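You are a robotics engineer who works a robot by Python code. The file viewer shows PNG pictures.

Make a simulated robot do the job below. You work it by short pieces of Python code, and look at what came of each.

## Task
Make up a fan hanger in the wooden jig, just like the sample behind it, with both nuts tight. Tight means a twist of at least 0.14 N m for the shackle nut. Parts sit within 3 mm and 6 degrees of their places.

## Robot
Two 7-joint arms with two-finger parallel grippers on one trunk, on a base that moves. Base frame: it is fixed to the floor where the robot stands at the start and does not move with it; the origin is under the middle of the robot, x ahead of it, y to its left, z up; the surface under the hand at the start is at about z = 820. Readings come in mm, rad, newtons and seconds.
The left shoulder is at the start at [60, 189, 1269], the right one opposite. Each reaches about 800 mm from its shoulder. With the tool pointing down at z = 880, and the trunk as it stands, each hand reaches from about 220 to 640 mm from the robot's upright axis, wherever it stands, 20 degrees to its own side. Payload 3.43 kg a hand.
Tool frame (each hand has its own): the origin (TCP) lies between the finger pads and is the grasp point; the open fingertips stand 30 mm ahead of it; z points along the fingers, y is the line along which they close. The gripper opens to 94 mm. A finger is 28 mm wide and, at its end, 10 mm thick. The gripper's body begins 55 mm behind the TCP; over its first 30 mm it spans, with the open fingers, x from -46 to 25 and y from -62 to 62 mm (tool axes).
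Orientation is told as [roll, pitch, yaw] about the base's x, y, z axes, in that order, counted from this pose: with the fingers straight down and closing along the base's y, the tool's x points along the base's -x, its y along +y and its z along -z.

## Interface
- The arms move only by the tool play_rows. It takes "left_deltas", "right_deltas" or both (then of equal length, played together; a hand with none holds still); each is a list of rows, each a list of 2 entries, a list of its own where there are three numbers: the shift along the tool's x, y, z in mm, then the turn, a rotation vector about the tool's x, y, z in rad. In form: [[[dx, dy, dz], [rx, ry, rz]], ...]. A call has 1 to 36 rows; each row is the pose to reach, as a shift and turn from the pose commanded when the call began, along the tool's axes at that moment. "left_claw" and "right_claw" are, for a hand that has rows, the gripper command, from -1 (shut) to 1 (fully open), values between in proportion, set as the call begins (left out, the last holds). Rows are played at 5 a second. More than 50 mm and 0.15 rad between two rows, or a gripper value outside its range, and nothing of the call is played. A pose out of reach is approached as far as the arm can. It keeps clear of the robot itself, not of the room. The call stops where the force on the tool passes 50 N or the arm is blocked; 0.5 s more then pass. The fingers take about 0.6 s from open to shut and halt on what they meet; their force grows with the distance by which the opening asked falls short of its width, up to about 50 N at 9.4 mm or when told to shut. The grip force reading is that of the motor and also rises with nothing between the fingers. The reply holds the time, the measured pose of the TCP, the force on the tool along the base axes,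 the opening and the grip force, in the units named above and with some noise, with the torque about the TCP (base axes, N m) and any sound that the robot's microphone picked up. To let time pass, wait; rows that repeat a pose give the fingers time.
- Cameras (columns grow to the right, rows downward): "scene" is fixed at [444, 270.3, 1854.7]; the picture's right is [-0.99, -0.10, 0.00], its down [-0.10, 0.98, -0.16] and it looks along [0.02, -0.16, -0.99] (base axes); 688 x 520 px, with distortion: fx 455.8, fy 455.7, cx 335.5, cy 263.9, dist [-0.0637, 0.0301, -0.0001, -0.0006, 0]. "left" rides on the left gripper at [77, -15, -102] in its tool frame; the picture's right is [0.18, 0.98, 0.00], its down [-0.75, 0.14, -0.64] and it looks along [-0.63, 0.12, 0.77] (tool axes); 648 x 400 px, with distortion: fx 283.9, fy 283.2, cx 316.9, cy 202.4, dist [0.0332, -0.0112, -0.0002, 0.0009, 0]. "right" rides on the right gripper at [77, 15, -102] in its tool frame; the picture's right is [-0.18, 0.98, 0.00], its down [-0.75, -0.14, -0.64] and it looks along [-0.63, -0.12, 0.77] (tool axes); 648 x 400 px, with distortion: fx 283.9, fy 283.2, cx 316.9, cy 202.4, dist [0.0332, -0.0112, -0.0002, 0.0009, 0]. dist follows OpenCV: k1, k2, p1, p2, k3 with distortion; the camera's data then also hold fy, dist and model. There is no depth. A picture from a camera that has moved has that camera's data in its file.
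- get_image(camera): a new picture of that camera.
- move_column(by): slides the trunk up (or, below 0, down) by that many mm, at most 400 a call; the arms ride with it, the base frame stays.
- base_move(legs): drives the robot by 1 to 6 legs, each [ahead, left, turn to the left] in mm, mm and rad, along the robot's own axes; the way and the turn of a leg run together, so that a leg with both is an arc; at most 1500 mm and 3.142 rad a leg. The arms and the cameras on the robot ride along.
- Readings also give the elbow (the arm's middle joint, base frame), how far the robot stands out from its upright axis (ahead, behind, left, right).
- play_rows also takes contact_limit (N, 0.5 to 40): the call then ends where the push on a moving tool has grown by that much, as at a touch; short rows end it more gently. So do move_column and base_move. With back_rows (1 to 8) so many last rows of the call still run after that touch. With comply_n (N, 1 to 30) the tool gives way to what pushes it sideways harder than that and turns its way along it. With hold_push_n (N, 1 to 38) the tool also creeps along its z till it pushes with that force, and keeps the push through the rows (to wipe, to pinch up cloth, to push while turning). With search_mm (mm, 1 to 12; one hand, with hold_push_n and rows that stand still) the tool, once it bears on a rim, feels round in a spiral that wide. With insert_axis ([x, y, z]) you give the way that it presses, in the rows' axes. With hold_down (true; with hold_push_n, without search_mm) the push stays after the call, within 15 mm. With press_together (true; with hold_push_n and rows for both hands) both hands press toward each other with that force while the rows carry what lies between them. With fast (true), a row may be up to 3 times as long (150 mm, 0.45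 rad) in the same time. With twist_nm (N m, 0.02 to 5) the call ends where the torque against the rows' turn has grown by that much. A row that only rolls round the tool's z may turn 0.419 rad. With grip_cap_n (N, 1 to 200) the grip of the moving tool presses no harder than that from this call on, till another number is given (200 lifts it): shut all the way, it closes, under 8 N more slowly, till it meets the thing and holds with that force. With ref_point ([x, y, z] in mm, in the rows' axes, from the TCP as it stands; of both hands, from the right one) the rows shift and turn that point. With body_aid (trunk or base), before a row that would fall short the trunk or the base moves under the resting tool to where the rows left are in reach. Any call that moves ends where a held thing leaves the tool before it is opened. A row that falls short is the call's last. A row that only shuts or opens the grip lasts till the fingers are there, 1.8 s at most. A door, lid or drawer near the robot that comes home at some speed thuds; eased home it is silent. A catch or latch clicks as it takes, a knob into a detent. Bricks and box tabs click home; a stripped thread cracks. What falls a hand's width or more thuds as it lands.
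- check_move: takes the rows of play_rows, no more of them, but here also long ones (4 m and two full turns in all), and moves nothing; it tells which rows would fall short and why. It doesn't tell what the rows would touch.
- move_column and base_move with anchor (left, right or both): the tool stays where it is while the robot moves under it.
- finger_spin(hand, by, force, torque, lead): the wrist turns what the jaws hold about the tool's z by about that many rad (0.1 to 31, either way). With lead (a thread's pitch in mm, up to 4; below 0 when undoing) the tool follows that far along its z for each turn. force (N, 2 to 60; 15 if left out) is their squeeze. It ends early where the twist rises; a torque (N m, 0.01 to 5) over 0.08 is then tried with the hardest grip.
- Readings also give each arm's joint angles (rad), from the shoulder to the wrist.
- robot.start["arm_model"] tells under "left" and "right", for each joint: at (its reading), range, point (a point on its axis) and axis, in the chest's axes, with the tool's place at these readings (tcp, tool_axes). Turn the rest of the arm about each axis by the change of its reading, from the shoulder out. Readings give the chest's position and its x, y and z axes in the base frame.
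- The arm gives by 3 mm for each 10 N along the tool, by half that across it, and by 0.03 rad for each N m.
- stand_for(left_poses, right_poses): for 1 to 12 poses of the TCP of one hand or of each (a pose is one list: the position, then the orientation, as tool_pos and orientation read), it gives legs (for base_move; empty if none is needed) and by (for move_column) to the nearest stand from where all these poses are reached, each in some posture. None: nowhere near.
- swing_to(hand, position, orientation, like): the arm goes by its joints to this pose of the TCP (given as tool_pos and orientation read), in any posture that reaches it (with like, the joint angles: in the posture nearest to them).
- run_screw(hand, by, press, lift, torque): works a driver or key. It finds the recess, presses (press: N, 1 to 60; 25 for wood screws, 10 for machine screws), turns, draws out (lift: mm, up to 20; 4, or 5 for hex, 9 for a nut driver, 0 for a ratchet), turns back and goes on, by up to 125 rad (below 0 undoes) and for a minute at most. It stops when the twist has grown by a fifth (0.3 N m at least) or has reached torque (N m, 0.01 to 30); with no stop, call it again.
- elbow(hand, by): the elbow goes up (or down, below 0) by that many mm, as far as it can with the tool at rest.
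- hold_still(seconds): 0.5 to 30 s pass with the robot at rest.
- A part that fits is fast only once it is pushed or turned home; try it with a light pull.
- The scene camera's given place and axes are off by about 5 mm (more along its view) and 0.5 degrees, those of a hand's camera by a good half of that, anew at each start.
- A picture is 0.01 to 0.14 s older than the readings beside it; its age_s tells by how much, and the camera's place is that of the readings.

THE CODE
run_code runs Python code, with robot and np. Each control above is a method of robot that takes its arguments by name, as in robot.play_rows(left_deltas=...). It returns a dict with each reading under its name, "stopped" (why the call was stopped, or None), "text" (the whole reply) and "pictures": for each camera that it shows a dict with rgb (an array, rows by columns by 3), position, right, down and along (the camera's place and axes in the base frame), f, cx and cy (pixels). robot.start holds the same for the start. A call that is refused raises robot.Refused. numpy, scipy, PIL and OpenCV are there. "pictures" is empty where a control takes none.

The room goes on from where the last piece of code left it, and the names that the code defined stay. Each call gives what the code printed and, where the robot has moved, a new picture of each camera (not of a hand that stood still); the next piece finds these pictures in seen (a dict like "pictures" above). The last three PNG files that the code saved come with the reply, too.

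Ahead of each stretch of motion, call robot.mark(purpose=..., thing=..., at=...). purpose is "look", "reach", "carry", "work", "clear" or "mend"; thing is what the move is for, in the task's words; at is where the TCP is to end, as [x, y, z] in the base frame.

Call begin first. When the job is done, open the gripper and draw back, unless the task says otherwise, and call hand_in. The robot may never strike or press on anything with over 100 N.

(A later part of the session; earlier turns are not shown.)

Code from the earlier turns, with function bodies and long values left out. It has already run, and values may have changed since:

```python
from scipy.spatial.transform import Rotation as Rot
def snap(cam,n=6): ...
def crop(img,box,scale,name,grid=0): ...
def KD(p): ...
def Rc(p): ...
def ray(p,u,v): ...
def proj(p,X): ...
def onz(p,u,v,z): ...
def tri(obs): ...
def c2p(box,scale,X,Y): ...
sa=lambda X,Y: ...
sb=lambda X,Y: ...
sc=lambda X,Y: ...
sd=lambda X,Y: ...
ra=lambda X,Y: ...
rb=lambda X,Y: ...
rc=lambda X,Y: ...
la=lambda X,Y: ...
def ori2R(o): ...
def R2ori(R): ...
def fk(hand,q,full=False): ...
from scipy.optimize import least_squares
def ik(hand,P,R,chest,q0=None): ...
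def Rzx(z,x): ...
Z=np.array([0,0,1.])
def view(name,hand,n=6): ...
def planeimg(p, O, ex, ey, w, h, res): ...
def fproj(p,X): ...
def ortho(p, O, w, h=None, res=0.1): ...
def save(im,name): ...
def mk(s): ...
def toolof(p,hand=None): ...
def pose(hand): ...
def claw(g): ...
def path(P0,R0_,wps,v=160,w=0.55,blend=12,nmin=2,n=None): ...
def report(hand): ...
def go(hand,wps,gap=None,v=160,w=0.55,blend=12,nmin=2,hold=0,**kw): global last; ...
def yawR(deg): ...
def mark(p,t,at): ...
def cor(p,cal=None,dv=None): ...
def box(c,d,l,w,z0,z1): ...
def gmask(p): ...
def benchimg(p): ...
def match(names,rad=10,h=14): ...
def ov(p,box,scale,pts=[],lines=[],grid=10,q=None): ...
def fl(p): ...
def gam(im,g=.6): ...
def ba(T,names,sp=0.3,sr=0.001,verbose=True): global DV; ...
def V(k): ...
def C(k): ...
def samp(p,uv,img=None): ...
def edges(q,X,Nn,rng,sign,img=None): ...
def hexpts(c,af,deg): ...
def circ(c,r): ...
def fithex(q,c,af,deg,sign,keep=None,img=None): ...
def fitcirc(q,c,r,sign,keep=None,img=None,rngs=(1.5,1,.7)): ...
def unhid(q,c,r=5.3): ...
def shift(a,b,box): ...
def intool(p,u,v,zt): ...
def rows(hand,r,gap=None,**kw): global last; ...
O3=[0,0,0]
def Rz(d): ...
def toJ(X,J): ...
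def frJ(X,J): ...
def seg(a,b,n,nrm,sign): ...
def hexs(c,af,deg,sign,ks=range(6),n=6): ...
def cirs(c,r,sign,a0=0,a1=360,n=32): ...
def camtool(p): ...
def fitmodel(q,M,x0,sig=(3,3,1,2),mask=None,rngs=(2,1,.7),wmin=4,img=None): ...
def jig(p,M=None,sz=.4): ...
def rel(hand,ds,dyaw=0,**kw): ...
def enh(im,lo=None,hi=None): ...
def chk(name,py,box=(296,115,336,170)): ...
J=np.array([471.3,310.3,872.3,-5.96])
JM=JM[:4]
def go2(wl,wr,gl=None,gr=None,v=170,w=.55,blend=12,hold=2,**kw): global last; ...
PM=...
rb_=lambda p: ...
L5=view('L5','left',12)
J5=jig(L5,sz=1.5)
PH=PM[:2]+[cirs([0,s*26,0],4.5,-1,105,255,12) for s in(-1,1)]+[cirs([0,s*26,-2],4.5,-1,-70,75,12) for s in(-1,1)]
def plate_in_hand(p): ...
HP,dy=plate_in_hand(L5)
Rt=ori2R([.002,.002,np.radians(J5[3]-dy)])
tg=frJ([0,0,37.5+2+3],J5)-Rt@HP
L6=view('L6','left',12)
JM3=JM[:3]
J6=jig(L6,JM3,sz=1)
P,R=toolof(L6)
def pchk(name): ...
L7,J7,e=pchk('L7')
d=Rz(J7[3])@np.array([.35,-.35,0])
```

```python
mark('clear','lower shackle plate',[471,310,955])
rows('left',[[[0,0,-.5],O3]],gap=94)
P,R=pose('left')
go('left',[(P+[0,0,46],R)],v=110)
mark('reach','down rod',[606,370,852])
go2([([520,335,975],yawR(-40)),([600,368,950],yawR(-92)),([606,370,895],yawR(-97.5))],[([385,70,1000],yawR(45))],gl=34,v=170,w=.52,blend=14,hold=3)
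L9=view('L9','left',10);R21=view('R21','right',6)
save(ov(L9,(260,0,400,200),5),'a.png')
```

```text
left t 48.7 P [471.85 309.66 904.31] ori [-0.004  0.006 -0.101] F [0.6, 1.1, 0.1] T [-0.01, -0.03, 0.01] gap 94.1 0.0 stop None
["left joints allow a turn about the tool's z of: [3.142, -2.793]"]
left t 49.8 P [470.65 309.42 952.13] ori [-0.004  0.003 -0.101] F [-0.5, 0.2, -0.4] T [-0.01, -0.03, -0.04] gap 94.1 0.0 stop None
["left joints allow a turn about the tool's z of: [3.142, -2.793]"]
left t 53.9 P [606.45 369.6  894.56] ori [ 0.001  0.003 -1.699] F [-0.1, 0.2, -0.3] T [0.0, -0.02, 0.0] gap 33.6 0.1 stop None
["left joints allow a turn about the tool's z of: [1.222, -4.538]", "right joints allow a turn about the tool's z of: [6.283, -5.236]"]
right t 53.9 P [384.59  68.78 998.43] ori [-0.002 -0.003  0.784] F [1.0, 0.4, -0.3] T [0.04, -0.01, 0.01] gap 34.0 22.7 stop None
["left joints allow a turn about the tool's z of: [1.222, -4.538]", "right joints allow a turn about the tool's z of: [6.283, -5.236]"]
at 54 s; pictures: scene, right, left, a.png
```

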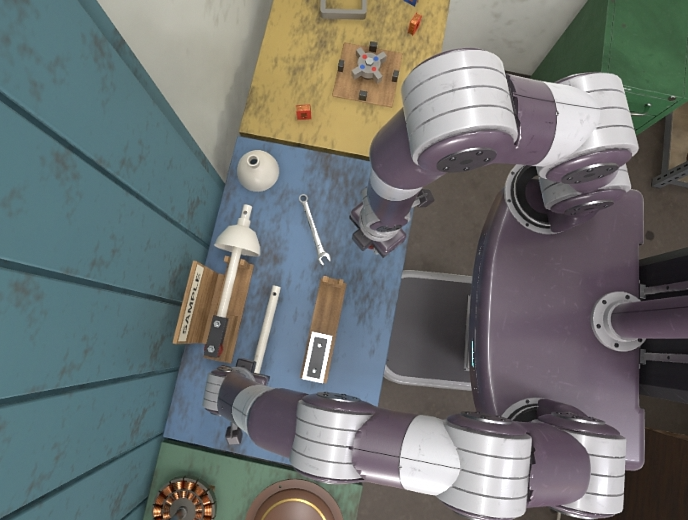

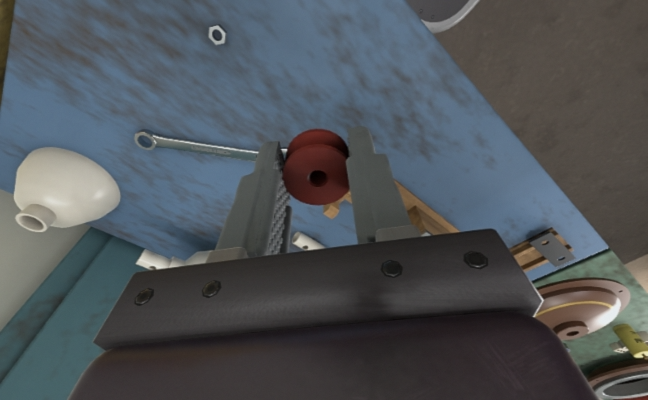

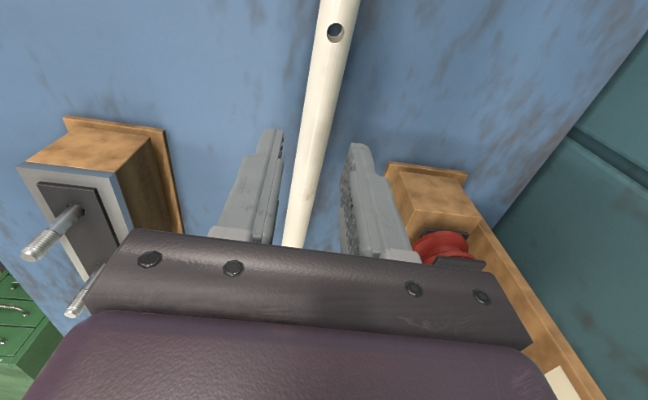

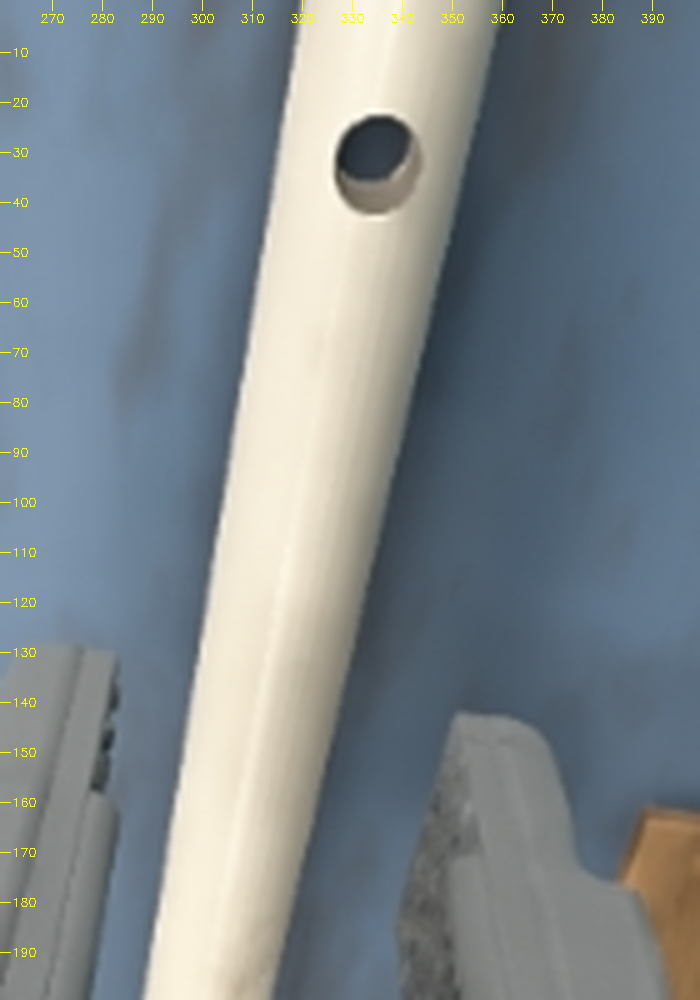

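```python
def fitrod(q,A,d,r,ss,fixr=False,sz=.5,sp=.002,mask=None,img=None,rngs=(3,1.5,.8),sign=-1):
    # returns point, direction, radius of a cylinder from its outline
    A=np.array(A,float);d=np.array(d,float)/np.linalg.norm(d);n=np.cross(d,Z);n/=np.linalg.norm(n);x=np.zeros(5)
    def un(x):
        D=d+x[2]*n+x[3]*Z;return A+x[0]*n+x[1]*Z,D/np.linalg.norm(D),r+x[4]
    for rng in rngs:
        a,D,rr=un(x);w=q['position']-a;w-=D*(w@D);L=np.linalg.norm(w);w/=L;t=np.cross(D,w);Es=[]
        for s in(-1,1):
            Nn=w*rr/L+s*t*np.sqrt(1-(rr/L)**2);X=a+np.outer(ss,D)+rr*Nn;E,ww=edges(q,X,np.tile(Nn,(len(ss),1)),rng,sign,img);uv=fproj(q,E).round().astype(int)
            ok=(ww>6)&(uv.min(1)>2)&(uv[:,0]<q['rgb'].shape[1]-3)&(uv[:,1]<q['rgb'].shape[0]-3)
            if mask is not None: ok&=mask[np.clip(uv[:,1],0,399),np.clip(uv[:,0],0,647)]>0
            Es.append(E[ok])
        Rr=np.vstack(Es)-q['position']
        def f(x):
            a,D,rr=un(x);c=np.cross(Rr,D);c/=np.linalg.norm(c,axis=1)[:,None];e=(abs(c@(a-q['position']))-rr)/.15
            return np.r_[np.sign(e)*np.sqrt(np.log1p(e*e)),x/np.array([5,sz,.1,sp,.001 if fixr else 1])]
        s=least_squares(f,x,x_scale=[1,1,.01,.01,.1]);x=s.x
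    return un(x)+(round(float(np.median(abs(s.fun[:-5]))*.15),3),len(Rr))
def rodhole(q,A,D,r,top=True,a0=0,a1=360,rho=4.5):
    yaw=-np.degrees(np.arctan2(D[0],D[1]));X,Nn,sg=cirs([0,0,0],rho,1,a0,a1,32);X[:,2]=np.sqrt(r*r-X[:,0]**2)*(1 if top else -1)
    x,*res=fitmodel(q,[(X,Nn,sg)],np.r_[A,yaw],(3,3,.001,.001),rngs=(1.2,.8,.5),wmin=2);return x[:3],toJ(x[:3],np.r_[A,yaw]),res
q=C('L9');rd=Rz(-7.55)[:,1]
A,D,rr,*res=fitrod(q,[613.2,424.4,828.8],rd,9.5,np.linspace(-120,12,50),sz=.1,mask=gmask(L9));print(A,D,rr,res,-np.degrees(np.arctan2(D[0],D[1])))
h=onz(q,334.7,32.4,A[2]+9.3);A=A+D*((h-A)@D)
print(rodhole(q,A,D,rr),rodhole(q,A,D,rr,False,215,370))
print(fitcirc(q,A+[0,0,9],4.5,1,rngs=(.8,.5)))
def hl(A,D,r,s,rho=4.5):
    X=circ([0,0,0],rho);X[:,2]=s*np.sqrt(r*r-X[:,0]**2);return frJ(X,np.r_[A,-np.degrees(np.arctan2(D[0],D[1]))])
save(ov(L9,(305,5,365,65),12,[],[hl(A,D,rr,1),hl(A,D,rr,-1)]),'a.png')
t=[planeimg(C('R7'),[597.2,303.6,838],rd,Rz(-7.55)[:,0],320,50,.22),planeimg(C('R15'),[597.2,303.6,838],rd,Rz(-7.55)[:,0],320,50,.22),planeimg(V('S0'),[597.2,303.6,838],rd,Rz(-7.55)[:,0],320,50,.22),planeimg(V('S0'),[669.3,140.8,894],Rz(-5.9)[:,1],Rz(-5.9)[:,0],320,110,.22),planeimg(V('R1'),[669.3,140.8,894],Rz(-5.9)[:,1],Rz(-5.9)[:,0],320,150,.22)]
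save(np.vstack(t),'b.png')
```

```text
[614.478 424.231 828.801] [ 0.129  0.992 -0.   ] 9.472187773641185 [0.049, 94] -7.39500819793377
(array([614.461, 425.485, 828.801]), array([-0.178,  0.135, -0.   ]), [0.157, 32]) (array([614.547, 425.46 , 828.801]), array([-0.09 ,  0.121, -0.   ]), [0.055, 32])
(array([614.536, 425.193,   4.213]), 0.051, 48)
at 54 s; pictures: a.png, b.png
```

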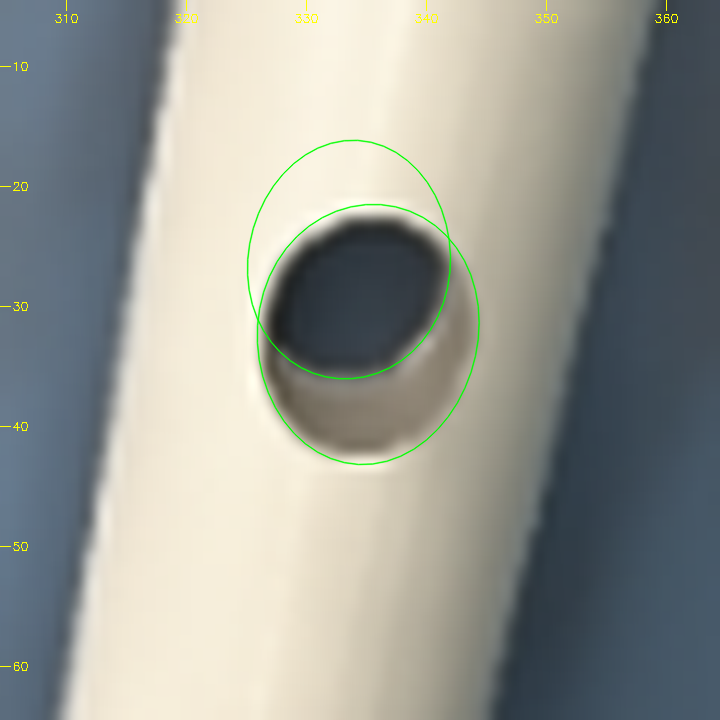

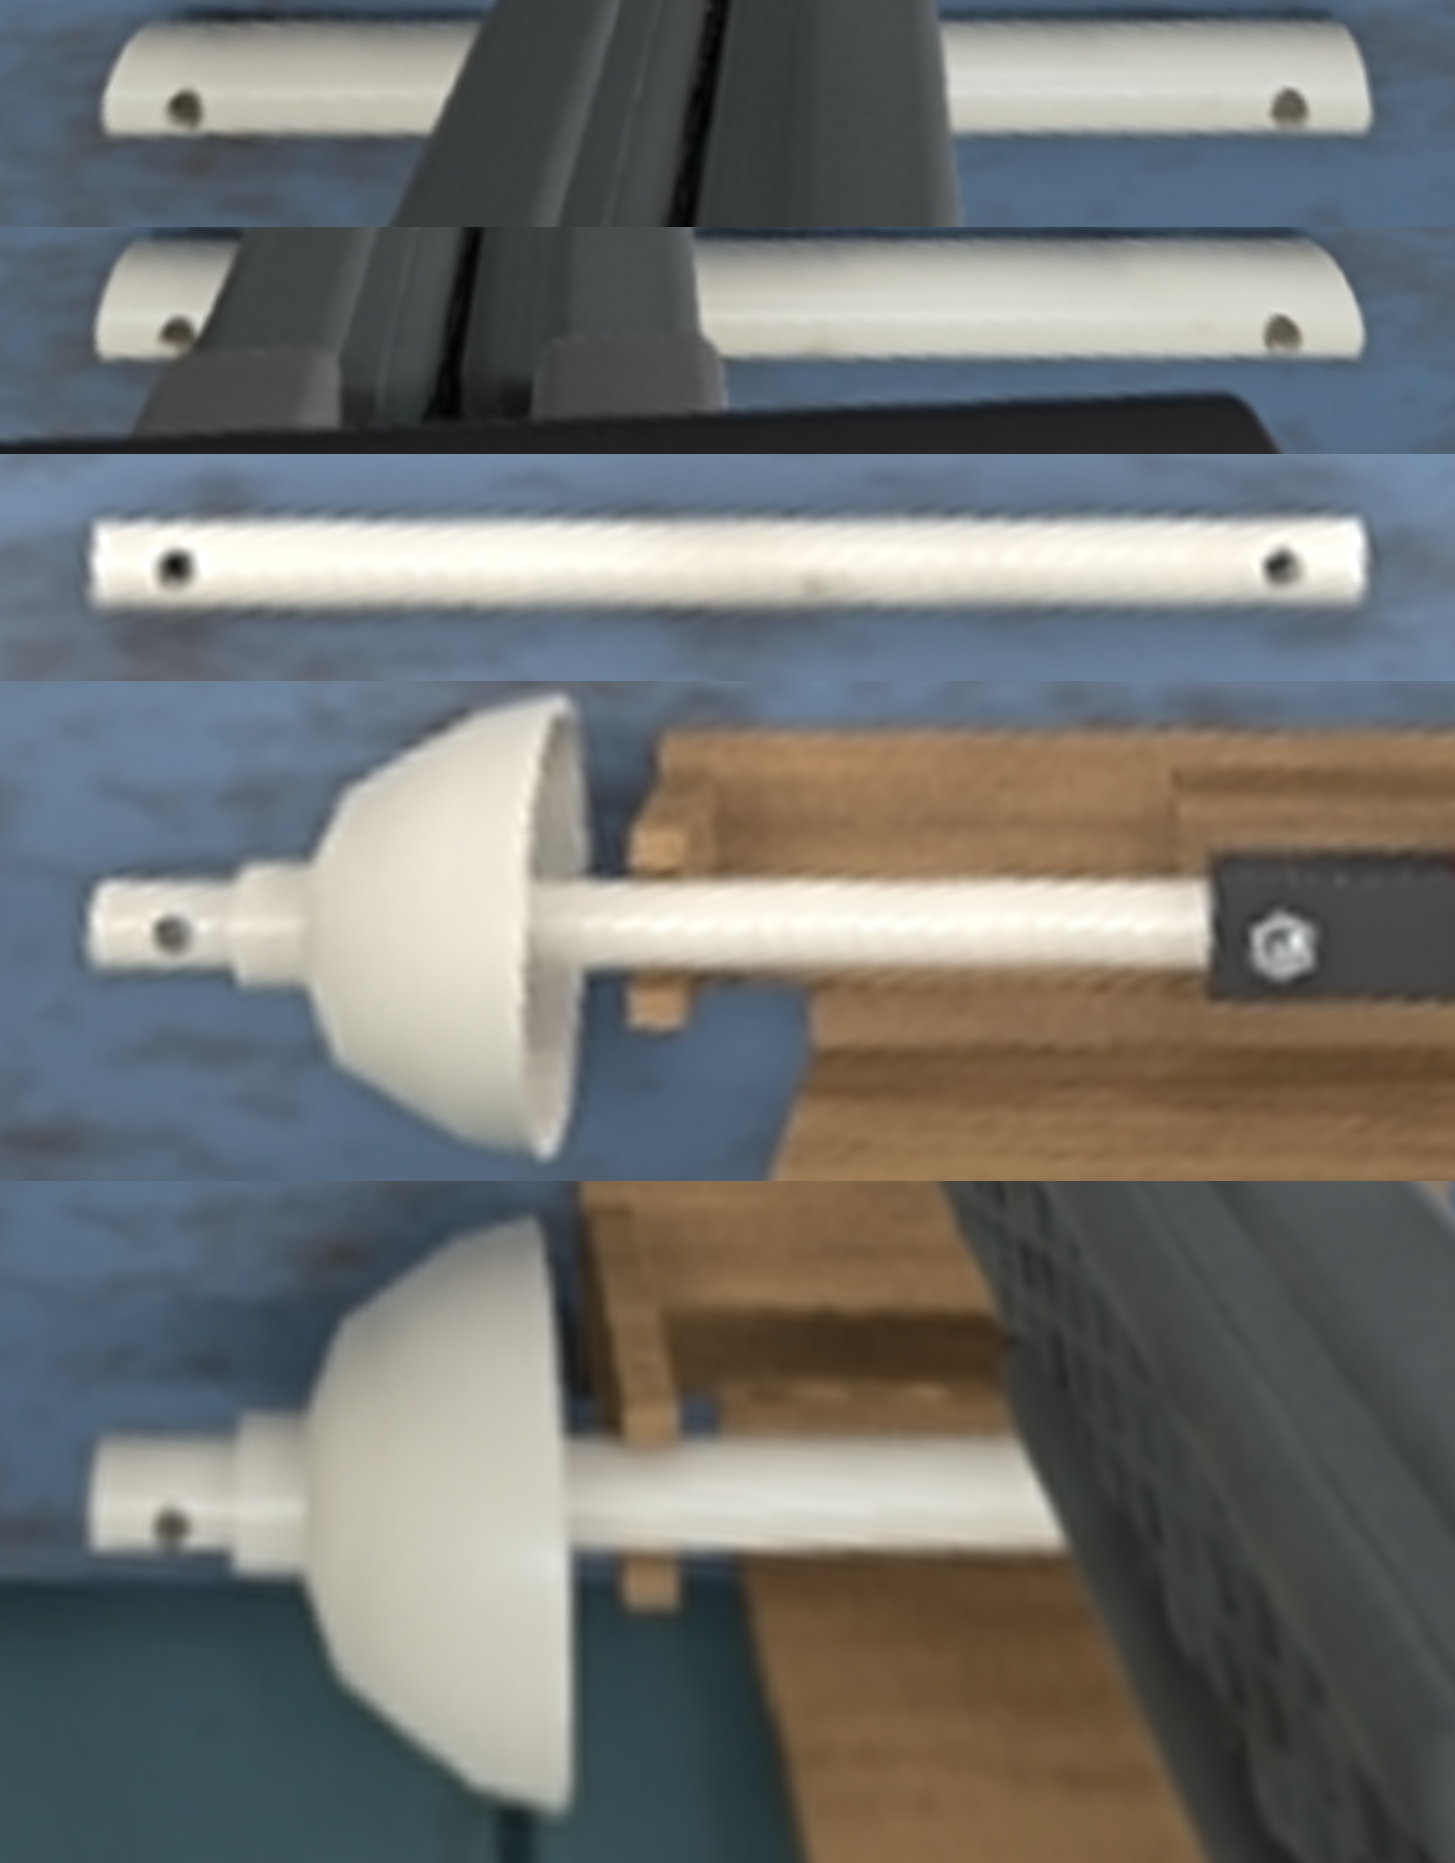

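```python
ry=-np.degrees(np.arctan2(D[0],D[1]));g=A-D*55;g[2]=852.3
go('left',[(g,yawR(ry-90))],gap=30,v=55,hold=2)
L10=view('L10','left',6);q=C('L10')
A2,D2,rr,*res=fitrod(q,A,D,9.47,np.linspace(-100,12,50),sz=2,fixr=True,mask=gmask(L10));P,R=toolof(L10);e=R.T@(A2-55*D2-P);print(e,R.T@D2,res)
```

```text
left t 55.3 P [606.25 370.77 852.37] ori [-0.001  0.003 -1.701] F [-0.1, 0.0, 0.5] T [0.02, 0.0, 0.0] gap 29.7 0.1 stop None
["left joints allow a turn about the tool's z of: [1.222, -4.538]"]
[ 0.119  0.361 22.811] [1.    0.001 0.003] [0.046, 71]
at 55 s; pictures: scene, left
```

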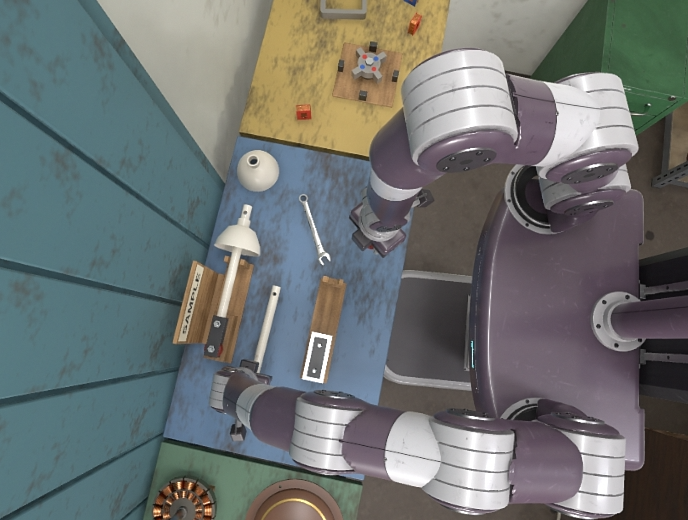

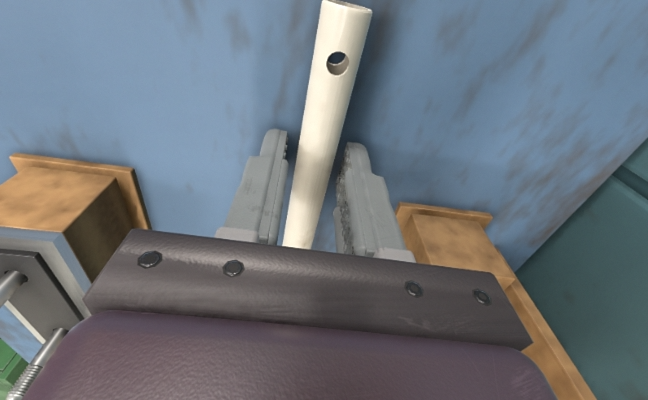

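```python
rows('left',[[O3,O3]],gap=0,grip_cap_n=200)
HR=np.array([55,0,22.8]);Rt=yawR(-95.9)
mark('carry','down rod',frJ([0,-26,11.5],J)-Rt@HR)
P,R=pose('left')
go('left',[(P+[0,0,30],R),(P+[-18,-18,85],R)],v=130,blend=10)
def rod_in_hand(p):
    P,R=toolof(p);q=cor(p);A,D,rr,*res=fitrod(q,P+R@HR,R[:,0],9.47,np.linspace(-40,16,40),sz=2,sp=.05,fixr=True,mask=gmask(p))
    t=rodhole(q,A,D,rr,rho=4.25);b=rodhole(q,A+D*t[1][1],D,rr,False,215,370,rho=4.3)
    h=R.T@(A+D*t[1][1]-P);print('rod in tool',h,R.T@D,res,'top',t[1:],'bottom',b[1:]);return h,R.T@D
L11=view('L11','left',10);rod_in_hand(L10);rod_in_hand(L11)
```

```text
left t 55.9 P [606.2  370.8  852.31] ori [-0.003  0.002 -1.701] F [0.2, -0.6, 0.0] T [-0.23, 0.02, -0.04] gap 18.3 50.0 stop None
["left joints allow a turn about the tool's z of: [1.222, -4.538]"]
left t 57.2 P [588.61 351.53 938.34] ori [-0.003  0.008 -1.7  ] F [0.3, 0.3, -1.7] T [0.15, 0.02, 0.01] gap 18.3 50.1 stop None
["left joints allow a turn about the tool's z of: [1.396, -4.538]"]
rod in tool [55.22   0.449 23.277] [1.    0.001 0.008] [0.047, 74] top (array([0.774, 0.221, 0.   ]), [0.18, 14]) bottom (array([ 0.509,  1.124, -0.   ]), [0.073, 15])
rod in tool [55.525  0.021 22.954] [ 1.    -0.002 -0.006] [0.053, 63] top (array([-0.184,  0.526,  0.   ]), [0.144, 15]) bottom (array([-0.877,  0.679, -0.   ]), [0.105, 14])
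at 57 s; pictures: scene, left
```

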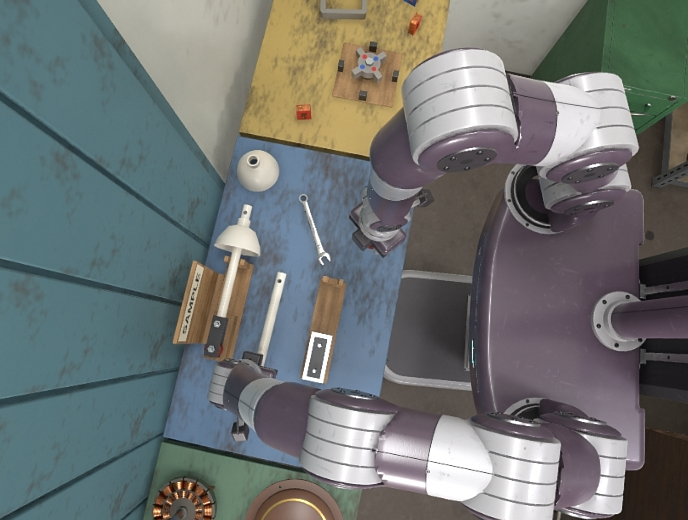

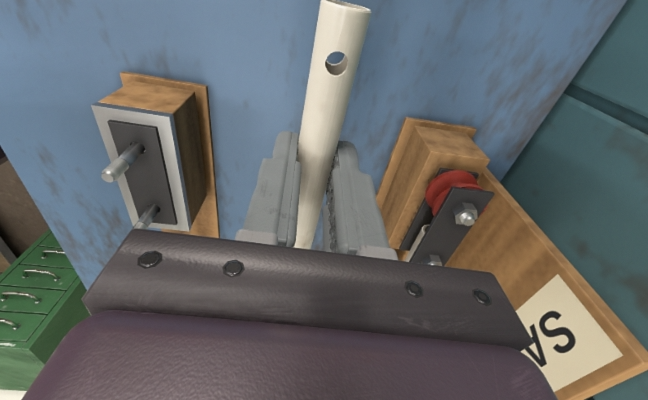

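```python
t=[]
for p in(L10,L11):
    h,dd=rod_in_hand(p);P,R=toolof(p);t.append(ov(p,(310,35,365,90),12,[],[hl(P+R@h,R@dd,9.47,1,4.3),hl(P+R@h,R@dd,9.47,-1,4.3)]))
save(np.hstack(t),'a.png')
```

```text
rod in tool [55.22   0.449 23.277] [1.    0.001 0.008] [0.047, 74] top (array([0.774, 0.221, 0.   ]), [0.18, 14]) bottom (array([ 0.509,  1.124, -0.   ]), [0.073, 15])
rod in tool [55.525  0.021 22.954] [ 1.    -0.002 -0.006] [0.053, 63] top (array([-0.184,  0.526,  0.   ]), [0.144, 15]) bottom (array([-0.877,  0.679, -0.   ]), [0.105, 14])
at 57 s; pictures: a.png
```

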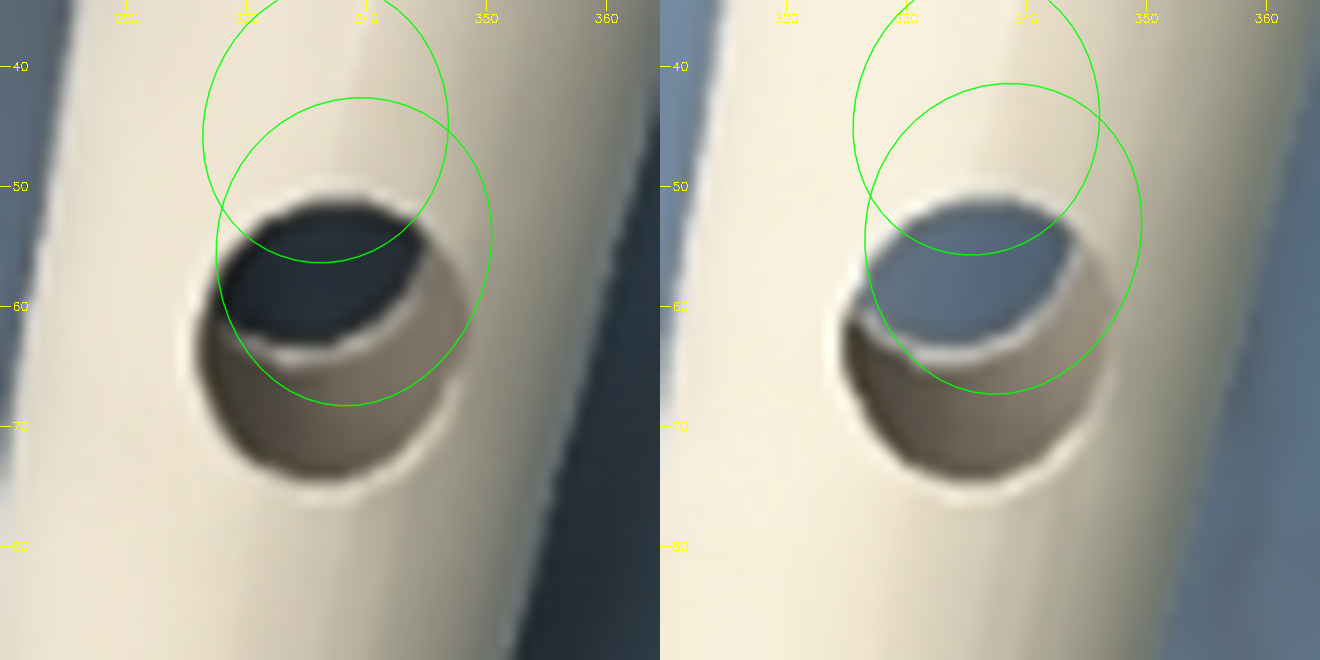

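```python
HR=np.array([52.4,0,23.]);rod_in_hand(L10);HR,DR=rod_in_hand(L11)
Rt=yawR(-95.9)@Rot.from_rotvec([0,-0.008,0]).as_matrix();print(Rt@DR)
J=np.array([471.5,310.0,872.4,-5.85])
tg=frJ([0,-26,37.5+9.5+8],J)-Rt@HR
go('left',[(tg+[40,35,12],Rt),(tg+[0,0,10],Rt),(tg,Rt)],v=130,blend=8,hold=3)
L12=view('L12','left',12);HR,DR=rod_in_hand(L12)
JMr=[seg([-22.1,-46,0],[-22.1,10,0],16,[-1,0,0],-1),seg([22.1,-46,0],[22.1,10,0],16,[1,0,0],-1),seg([-21,-50.1,0],[-13,-50.1,0],6,[0,-1,0],-1),seg([19,-50.1,0],[21,-50.1,0],3,[0,-1,0],-1)]
J12=jig(L12,JMr,sz=1);P,R=toolof(L12);print(toJ(P+R@HR,J12),(R@DR)@Rz(J12[3]))
rect=lambda J,a,b,z:frJ([[-a,-b,z],[a,-b,z],[a,b,z],[-a,b,z],[-a,-b,z]],J)
save(ov(L12,(260,0,410,150),8,[],[hl(P+R@HR,R@DR,9.47,1,4.3),hl(P+R@HR,R@DR,9.47,-1,4.3),rect(J12,22.1,50.1,0),circ(frJ([0,-26,37.5],J12),3)]),'a.png')
```

```text
rod in tool [52.569  0.443 23.12 ] [1.    0.    0.004] [0.047, 75] top (array([-0.049,  0.169, -0.   ]), [0.094, 32]) bottom (array([-0.039, -0.17 ,  0.   ]), [0.045, 32])
rod in tool [52.644  0.024 22.964] [ 1.    -0.002 -0.007] [0.051, 61] top (array([-0.153,  0.244, -0.   ]), [0.1, 32]) bottom (array([-0.098, -0.2  , -0.   ]), [0.039, 31])
[ 0.101  0.995 -0.001]
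left t 59.4 P [462.98 233.72 949.26] ori [ 0.002 -0.009 -1.679] F [-0.3, 0.1, -2.3] T [0.12, -0.02, 0.01] gap 18.2 50.3 stop None
["left joints allow a turn about the tool's z of: [1.745, -4.189]"]
rod in tool [53.076 -0.024 21.939] [ 1.    -0.001  0.002] [0.049, 55] top (array([-0.259,  0.441, -0.   ]), [0.104, 32]) bottom (array([-0.065, -0.5  , -0.   ]), [0.085, 31])
jig [471.79  308.231 872.6    -5.873] 0.046 29
[ -0.847 -22.154  54.221] [ 0.004  1.    -0.011]
at 59 s; pictures: scene, left, a.png
```

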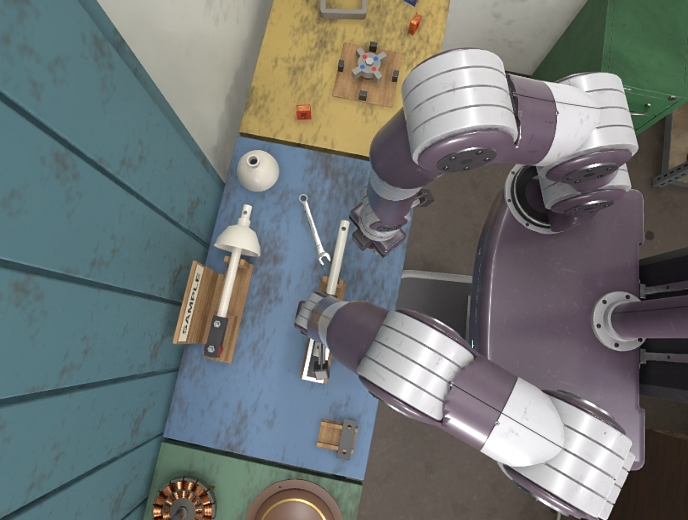

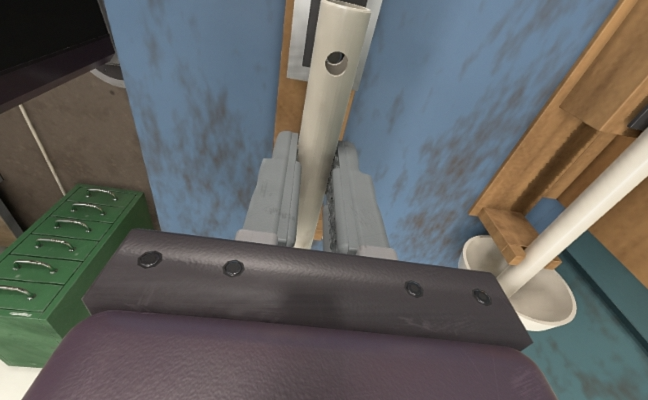

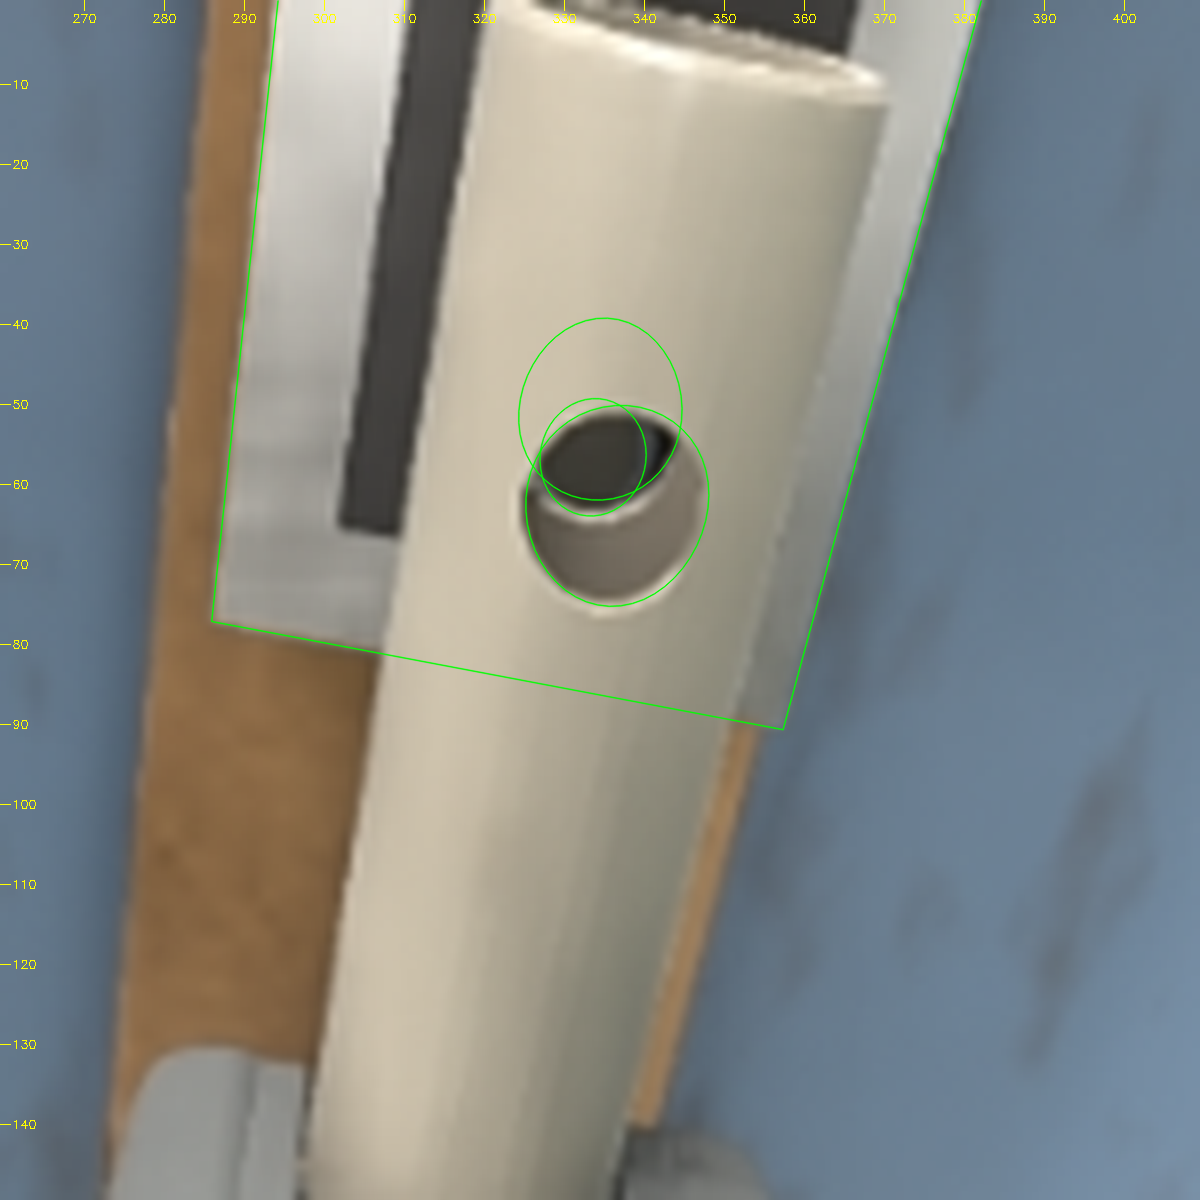

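```python
HR=np.array([52.5,-.1,23.]);DR=np.array([1,-.002,-.006])
def rchk(name):
    p=view(name,'left',10);Jn=jig(p,JMr,sz=.7);P,R=toolof(p);e=toJ(P+R@HR,Jn)-[0,-26,0];print('rod hole in jig',e,(R@DR)@Rz(Jn[3]))
    save(ov(p,(275,20,395,120),8,[],[hl(P+R@HR,R@DR,9.47,1,4.3),rect(Jn,22.1,50.1,0),circ(frJ([0,-26,37.5],Jn),3)]),'a.png');return p,Jn,e
P,R=toolof(L12);e=toJ(P+R@HR,J12)-[0,-26,0];print(e)
d=Rz(J12[3])@np.array([-e[0]-.1,-e[1],0])*.8
rel('left',[d*.4+[0,0,-1],d*.8+[0,0,-2.2],d+[0,0,-3.2],d+[0,0,-3.8],d+[0,0,-4],d+[0,0,-4]],dyaw=.15,contact_limit=4)
L13,J13,e=rchk('L13')
```

```text
[-0.924  3.26  53.165]
left t 60.8 P [463.91 231.01 945.83] ori [-0.    -0.007 -1.677] F [0.1, -0.2, -1.7] T [0.12, -0.02, 0.0] gap 18.2 50.5 stop None
["left joints allow a turn about the tool's z of: [1.745, -4.189]"]
jig [471.968 308.54  871.988  -5.776] 0.046 29
rod hole in jig [-0.006  0.395 50.483] [ 0.004  1.    -0.001]
at 61 s; pictures: scene, left, a.png
```

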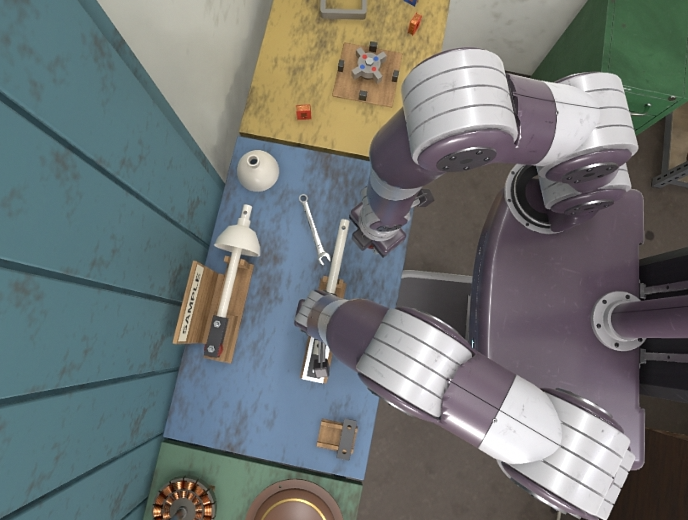

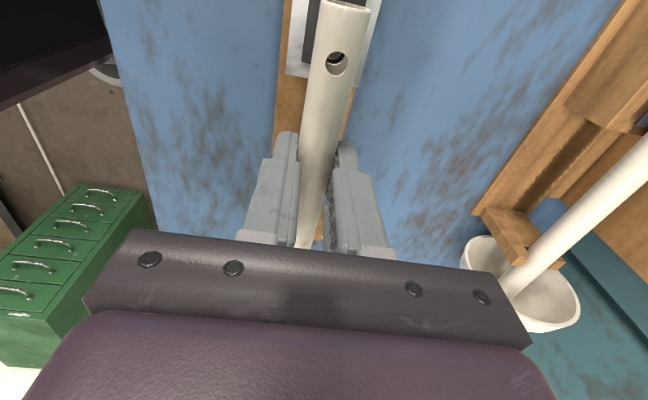

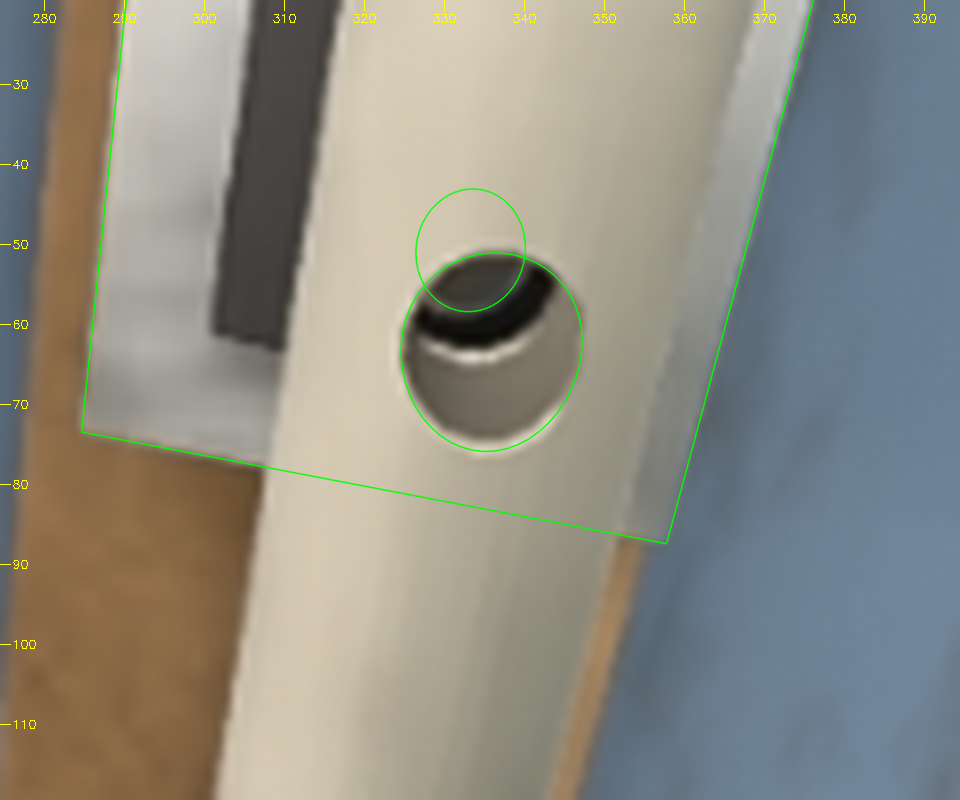

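```python
d=Rz(J13[3])@np.array([0,-.3,0])
rel('left',[d+[0,0,-z] for z in(1.5,3,4.4,6,8.5,12,16,19,21.5,24,27.5,31,34,36.3,38,39.2,40.4,41.4)],contact_limit=3.5)
L14,J14,e=rchk('L14')
```

```text
left t 64.5 P [463.44 232.   909.39] ori [ 0.001 -0.005 -1.677] F [-0.7, 0.1, -0.2] T [0.29, -0.01, -0.01] gap 18.2 49.9 stop stopped in row 16 (left hand): the force on the tool changed by as much as was asked; the commanded pose now lies on the row's line, as far along as the tool got
["left joints allow a turn about the tool's z of: [1.745, -4.189]", "stopped in row 16 (left hand): the force on the tool changed by as much as was asked; the commanded pose now lies on the row's line, as far along as the tool got"]
jig [471.594 309.651 872.288  -5.781] 0.048 30
rod hole in jig [-0.076  0.307 13.847] [0.004 1.    0.001]
at 64 s; pictures: scene, left, a.png
```

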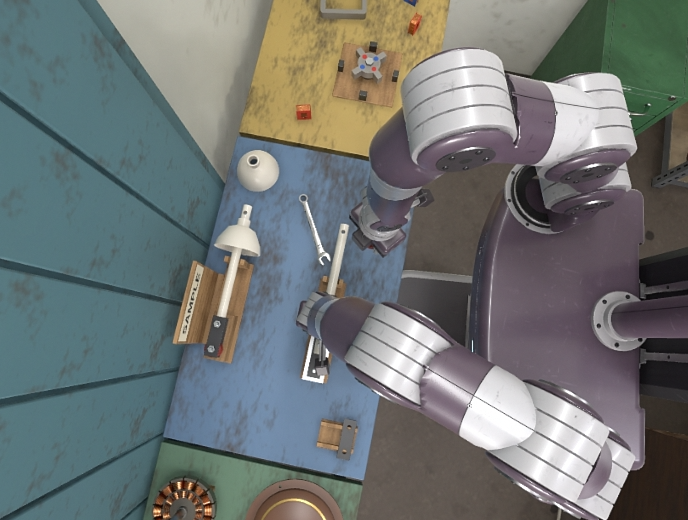

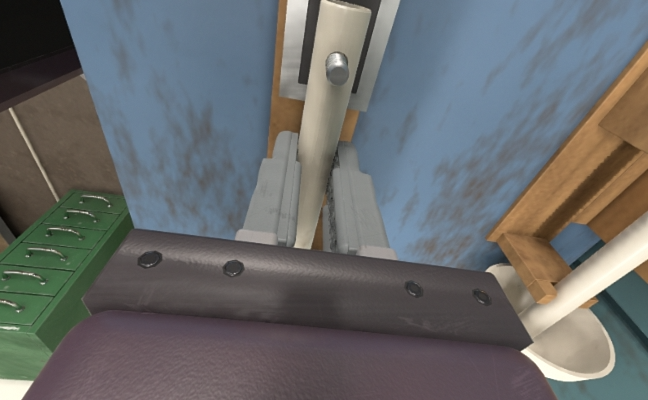

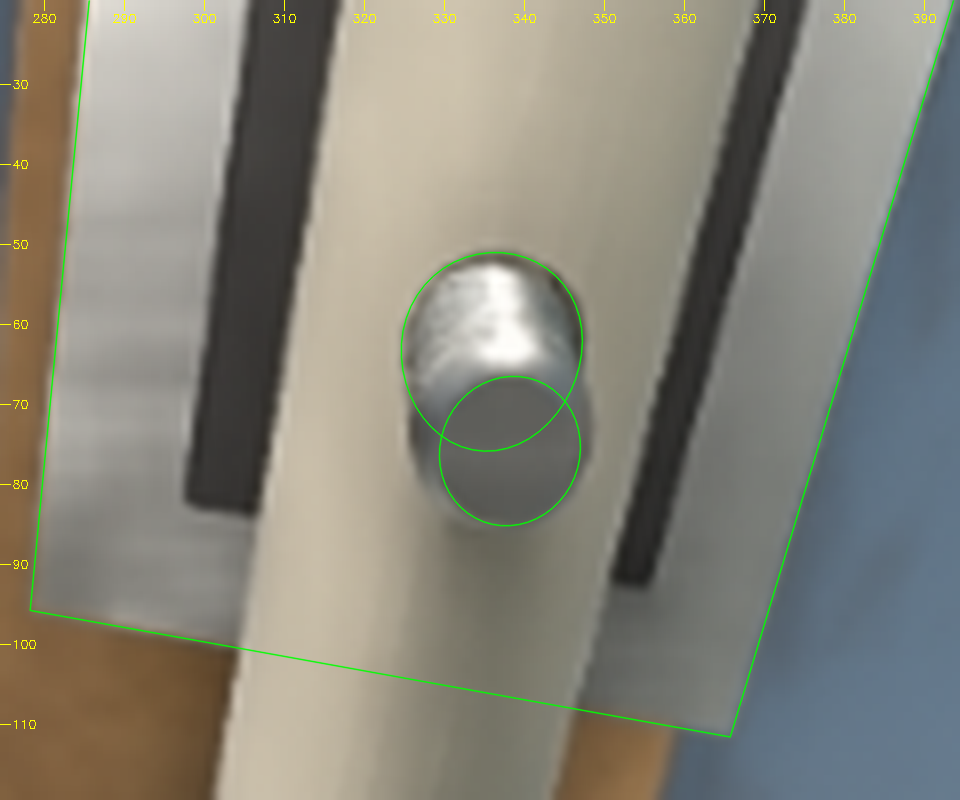

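```python
q=camtool(R21)
print(fitcirc(q,[0,0,12.3],17.3,-1,img=rb_(R21),rngs=(2,1,.7),keep=lambda n:abs(n[:,1])<.8),fitcirc(q,[0,0,12.3],4.3,1,rngs=(2,1,.7)),fitcirc(q,[0,0,31.3],17.4,1,rngs=(2,1,.7),keep=lambda n:n[:,0]>.5),fitcirc(q,[0,0,12.3],17.4,1,rngs=(2,1,.7),keep=lambda n:n[:,0]<-.4))
HO=np.array([0,0,31.3])
mark('clear','down rod',[463,232,960])
rows('left',[[O3,O3]],gap=40)
P,R=pose('left');Pr,Rr=pose('right')
go('left',[(P+[0,0,48],R),(P+[-10,45,62],yawR(-80))],v=150,blend=10)
Rt=yawR(45);tg=frJ([0,26,37.5+12],J)-Rt@HO
mark('carry','bobbin (left hand reaches for the top plate)',frJ([0,26,3],J)-Rt@HO)
go2([([405,450,975],yawR(-35)),([392.4,478.3,950],yawR(-5.75)),([392.4,478.3,890],yawR(-5.75))],[(tg+[-10,-30,35],Rt),(tg,Rt)],gl=94,v=150,w=.5,blend=12,hold=3)
R22=view('R22','right',12);L15=view('L15','left',8)
save(ov(R22,(180,20,440,220),5,[],[rect(J,22.1,50.1,0),circ(frJ([0,26,37.5],J),3),circ(frJ([0,-26,37.5],J),3)]),'a.png')
```

```text
(array([-0.334,  0.434, 18.272]), 0.109, 27) (array([-0.473,  0.153,  4.265]), 0.069, 48) (array([-0.853,  0.006, 17.127]), 0.011, 16) (array([-1.386, -0.099, 17.257]), 0.044, 17)
left t 65.0 P [463.97 231.44 910.78] ori [ 0.002 -0.012 -1.679] F [0.5, -0.3, 0.1] T [-0.01, -0.01, 0.02] gap 40.2 0.0 stop None
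["left joints allow a turn about the tool's z of: [1.745, -4.189]"]
left t 66.4 P [454.47 276.72 970.98] ori [-0.001 -0.005 -1.387] F [0.0, -0.3, 0.8] T [-0.01, 0.0, -0.03] gap 40.2 0.0 stop None
["left joints allow a turn about the tool's z of: [1.92, -4.014]"]
left t 70.8 P [393.5  478.39 891.96] ori [ 0.005 -0.002 -0.107] F [0.5, -0.6, -0.1] T [0.0, 0.03, 0.0] gap 93.9 0.1 stop None
["left joints allow a turn about the tool's z of: [5.411, -6.283]", "right joints allow a turn about the tool's z of: [2.967, -2.967]"]
right t 70.8 P [475.2  337.59 952.44] ori [-0.     0.001  0.785] F [-0.1, -0.5, -0.3] T [0.0, -0.01, 0.01] gap 34.0 22.4 stop None
["left joints allow a turn about the tool's z of: [5.411, -6.283]", "right joints allow a turn about the tool's z of: [2.967, -2.967]"]
at 71 s; pictures: scene, right, left, a.png
```

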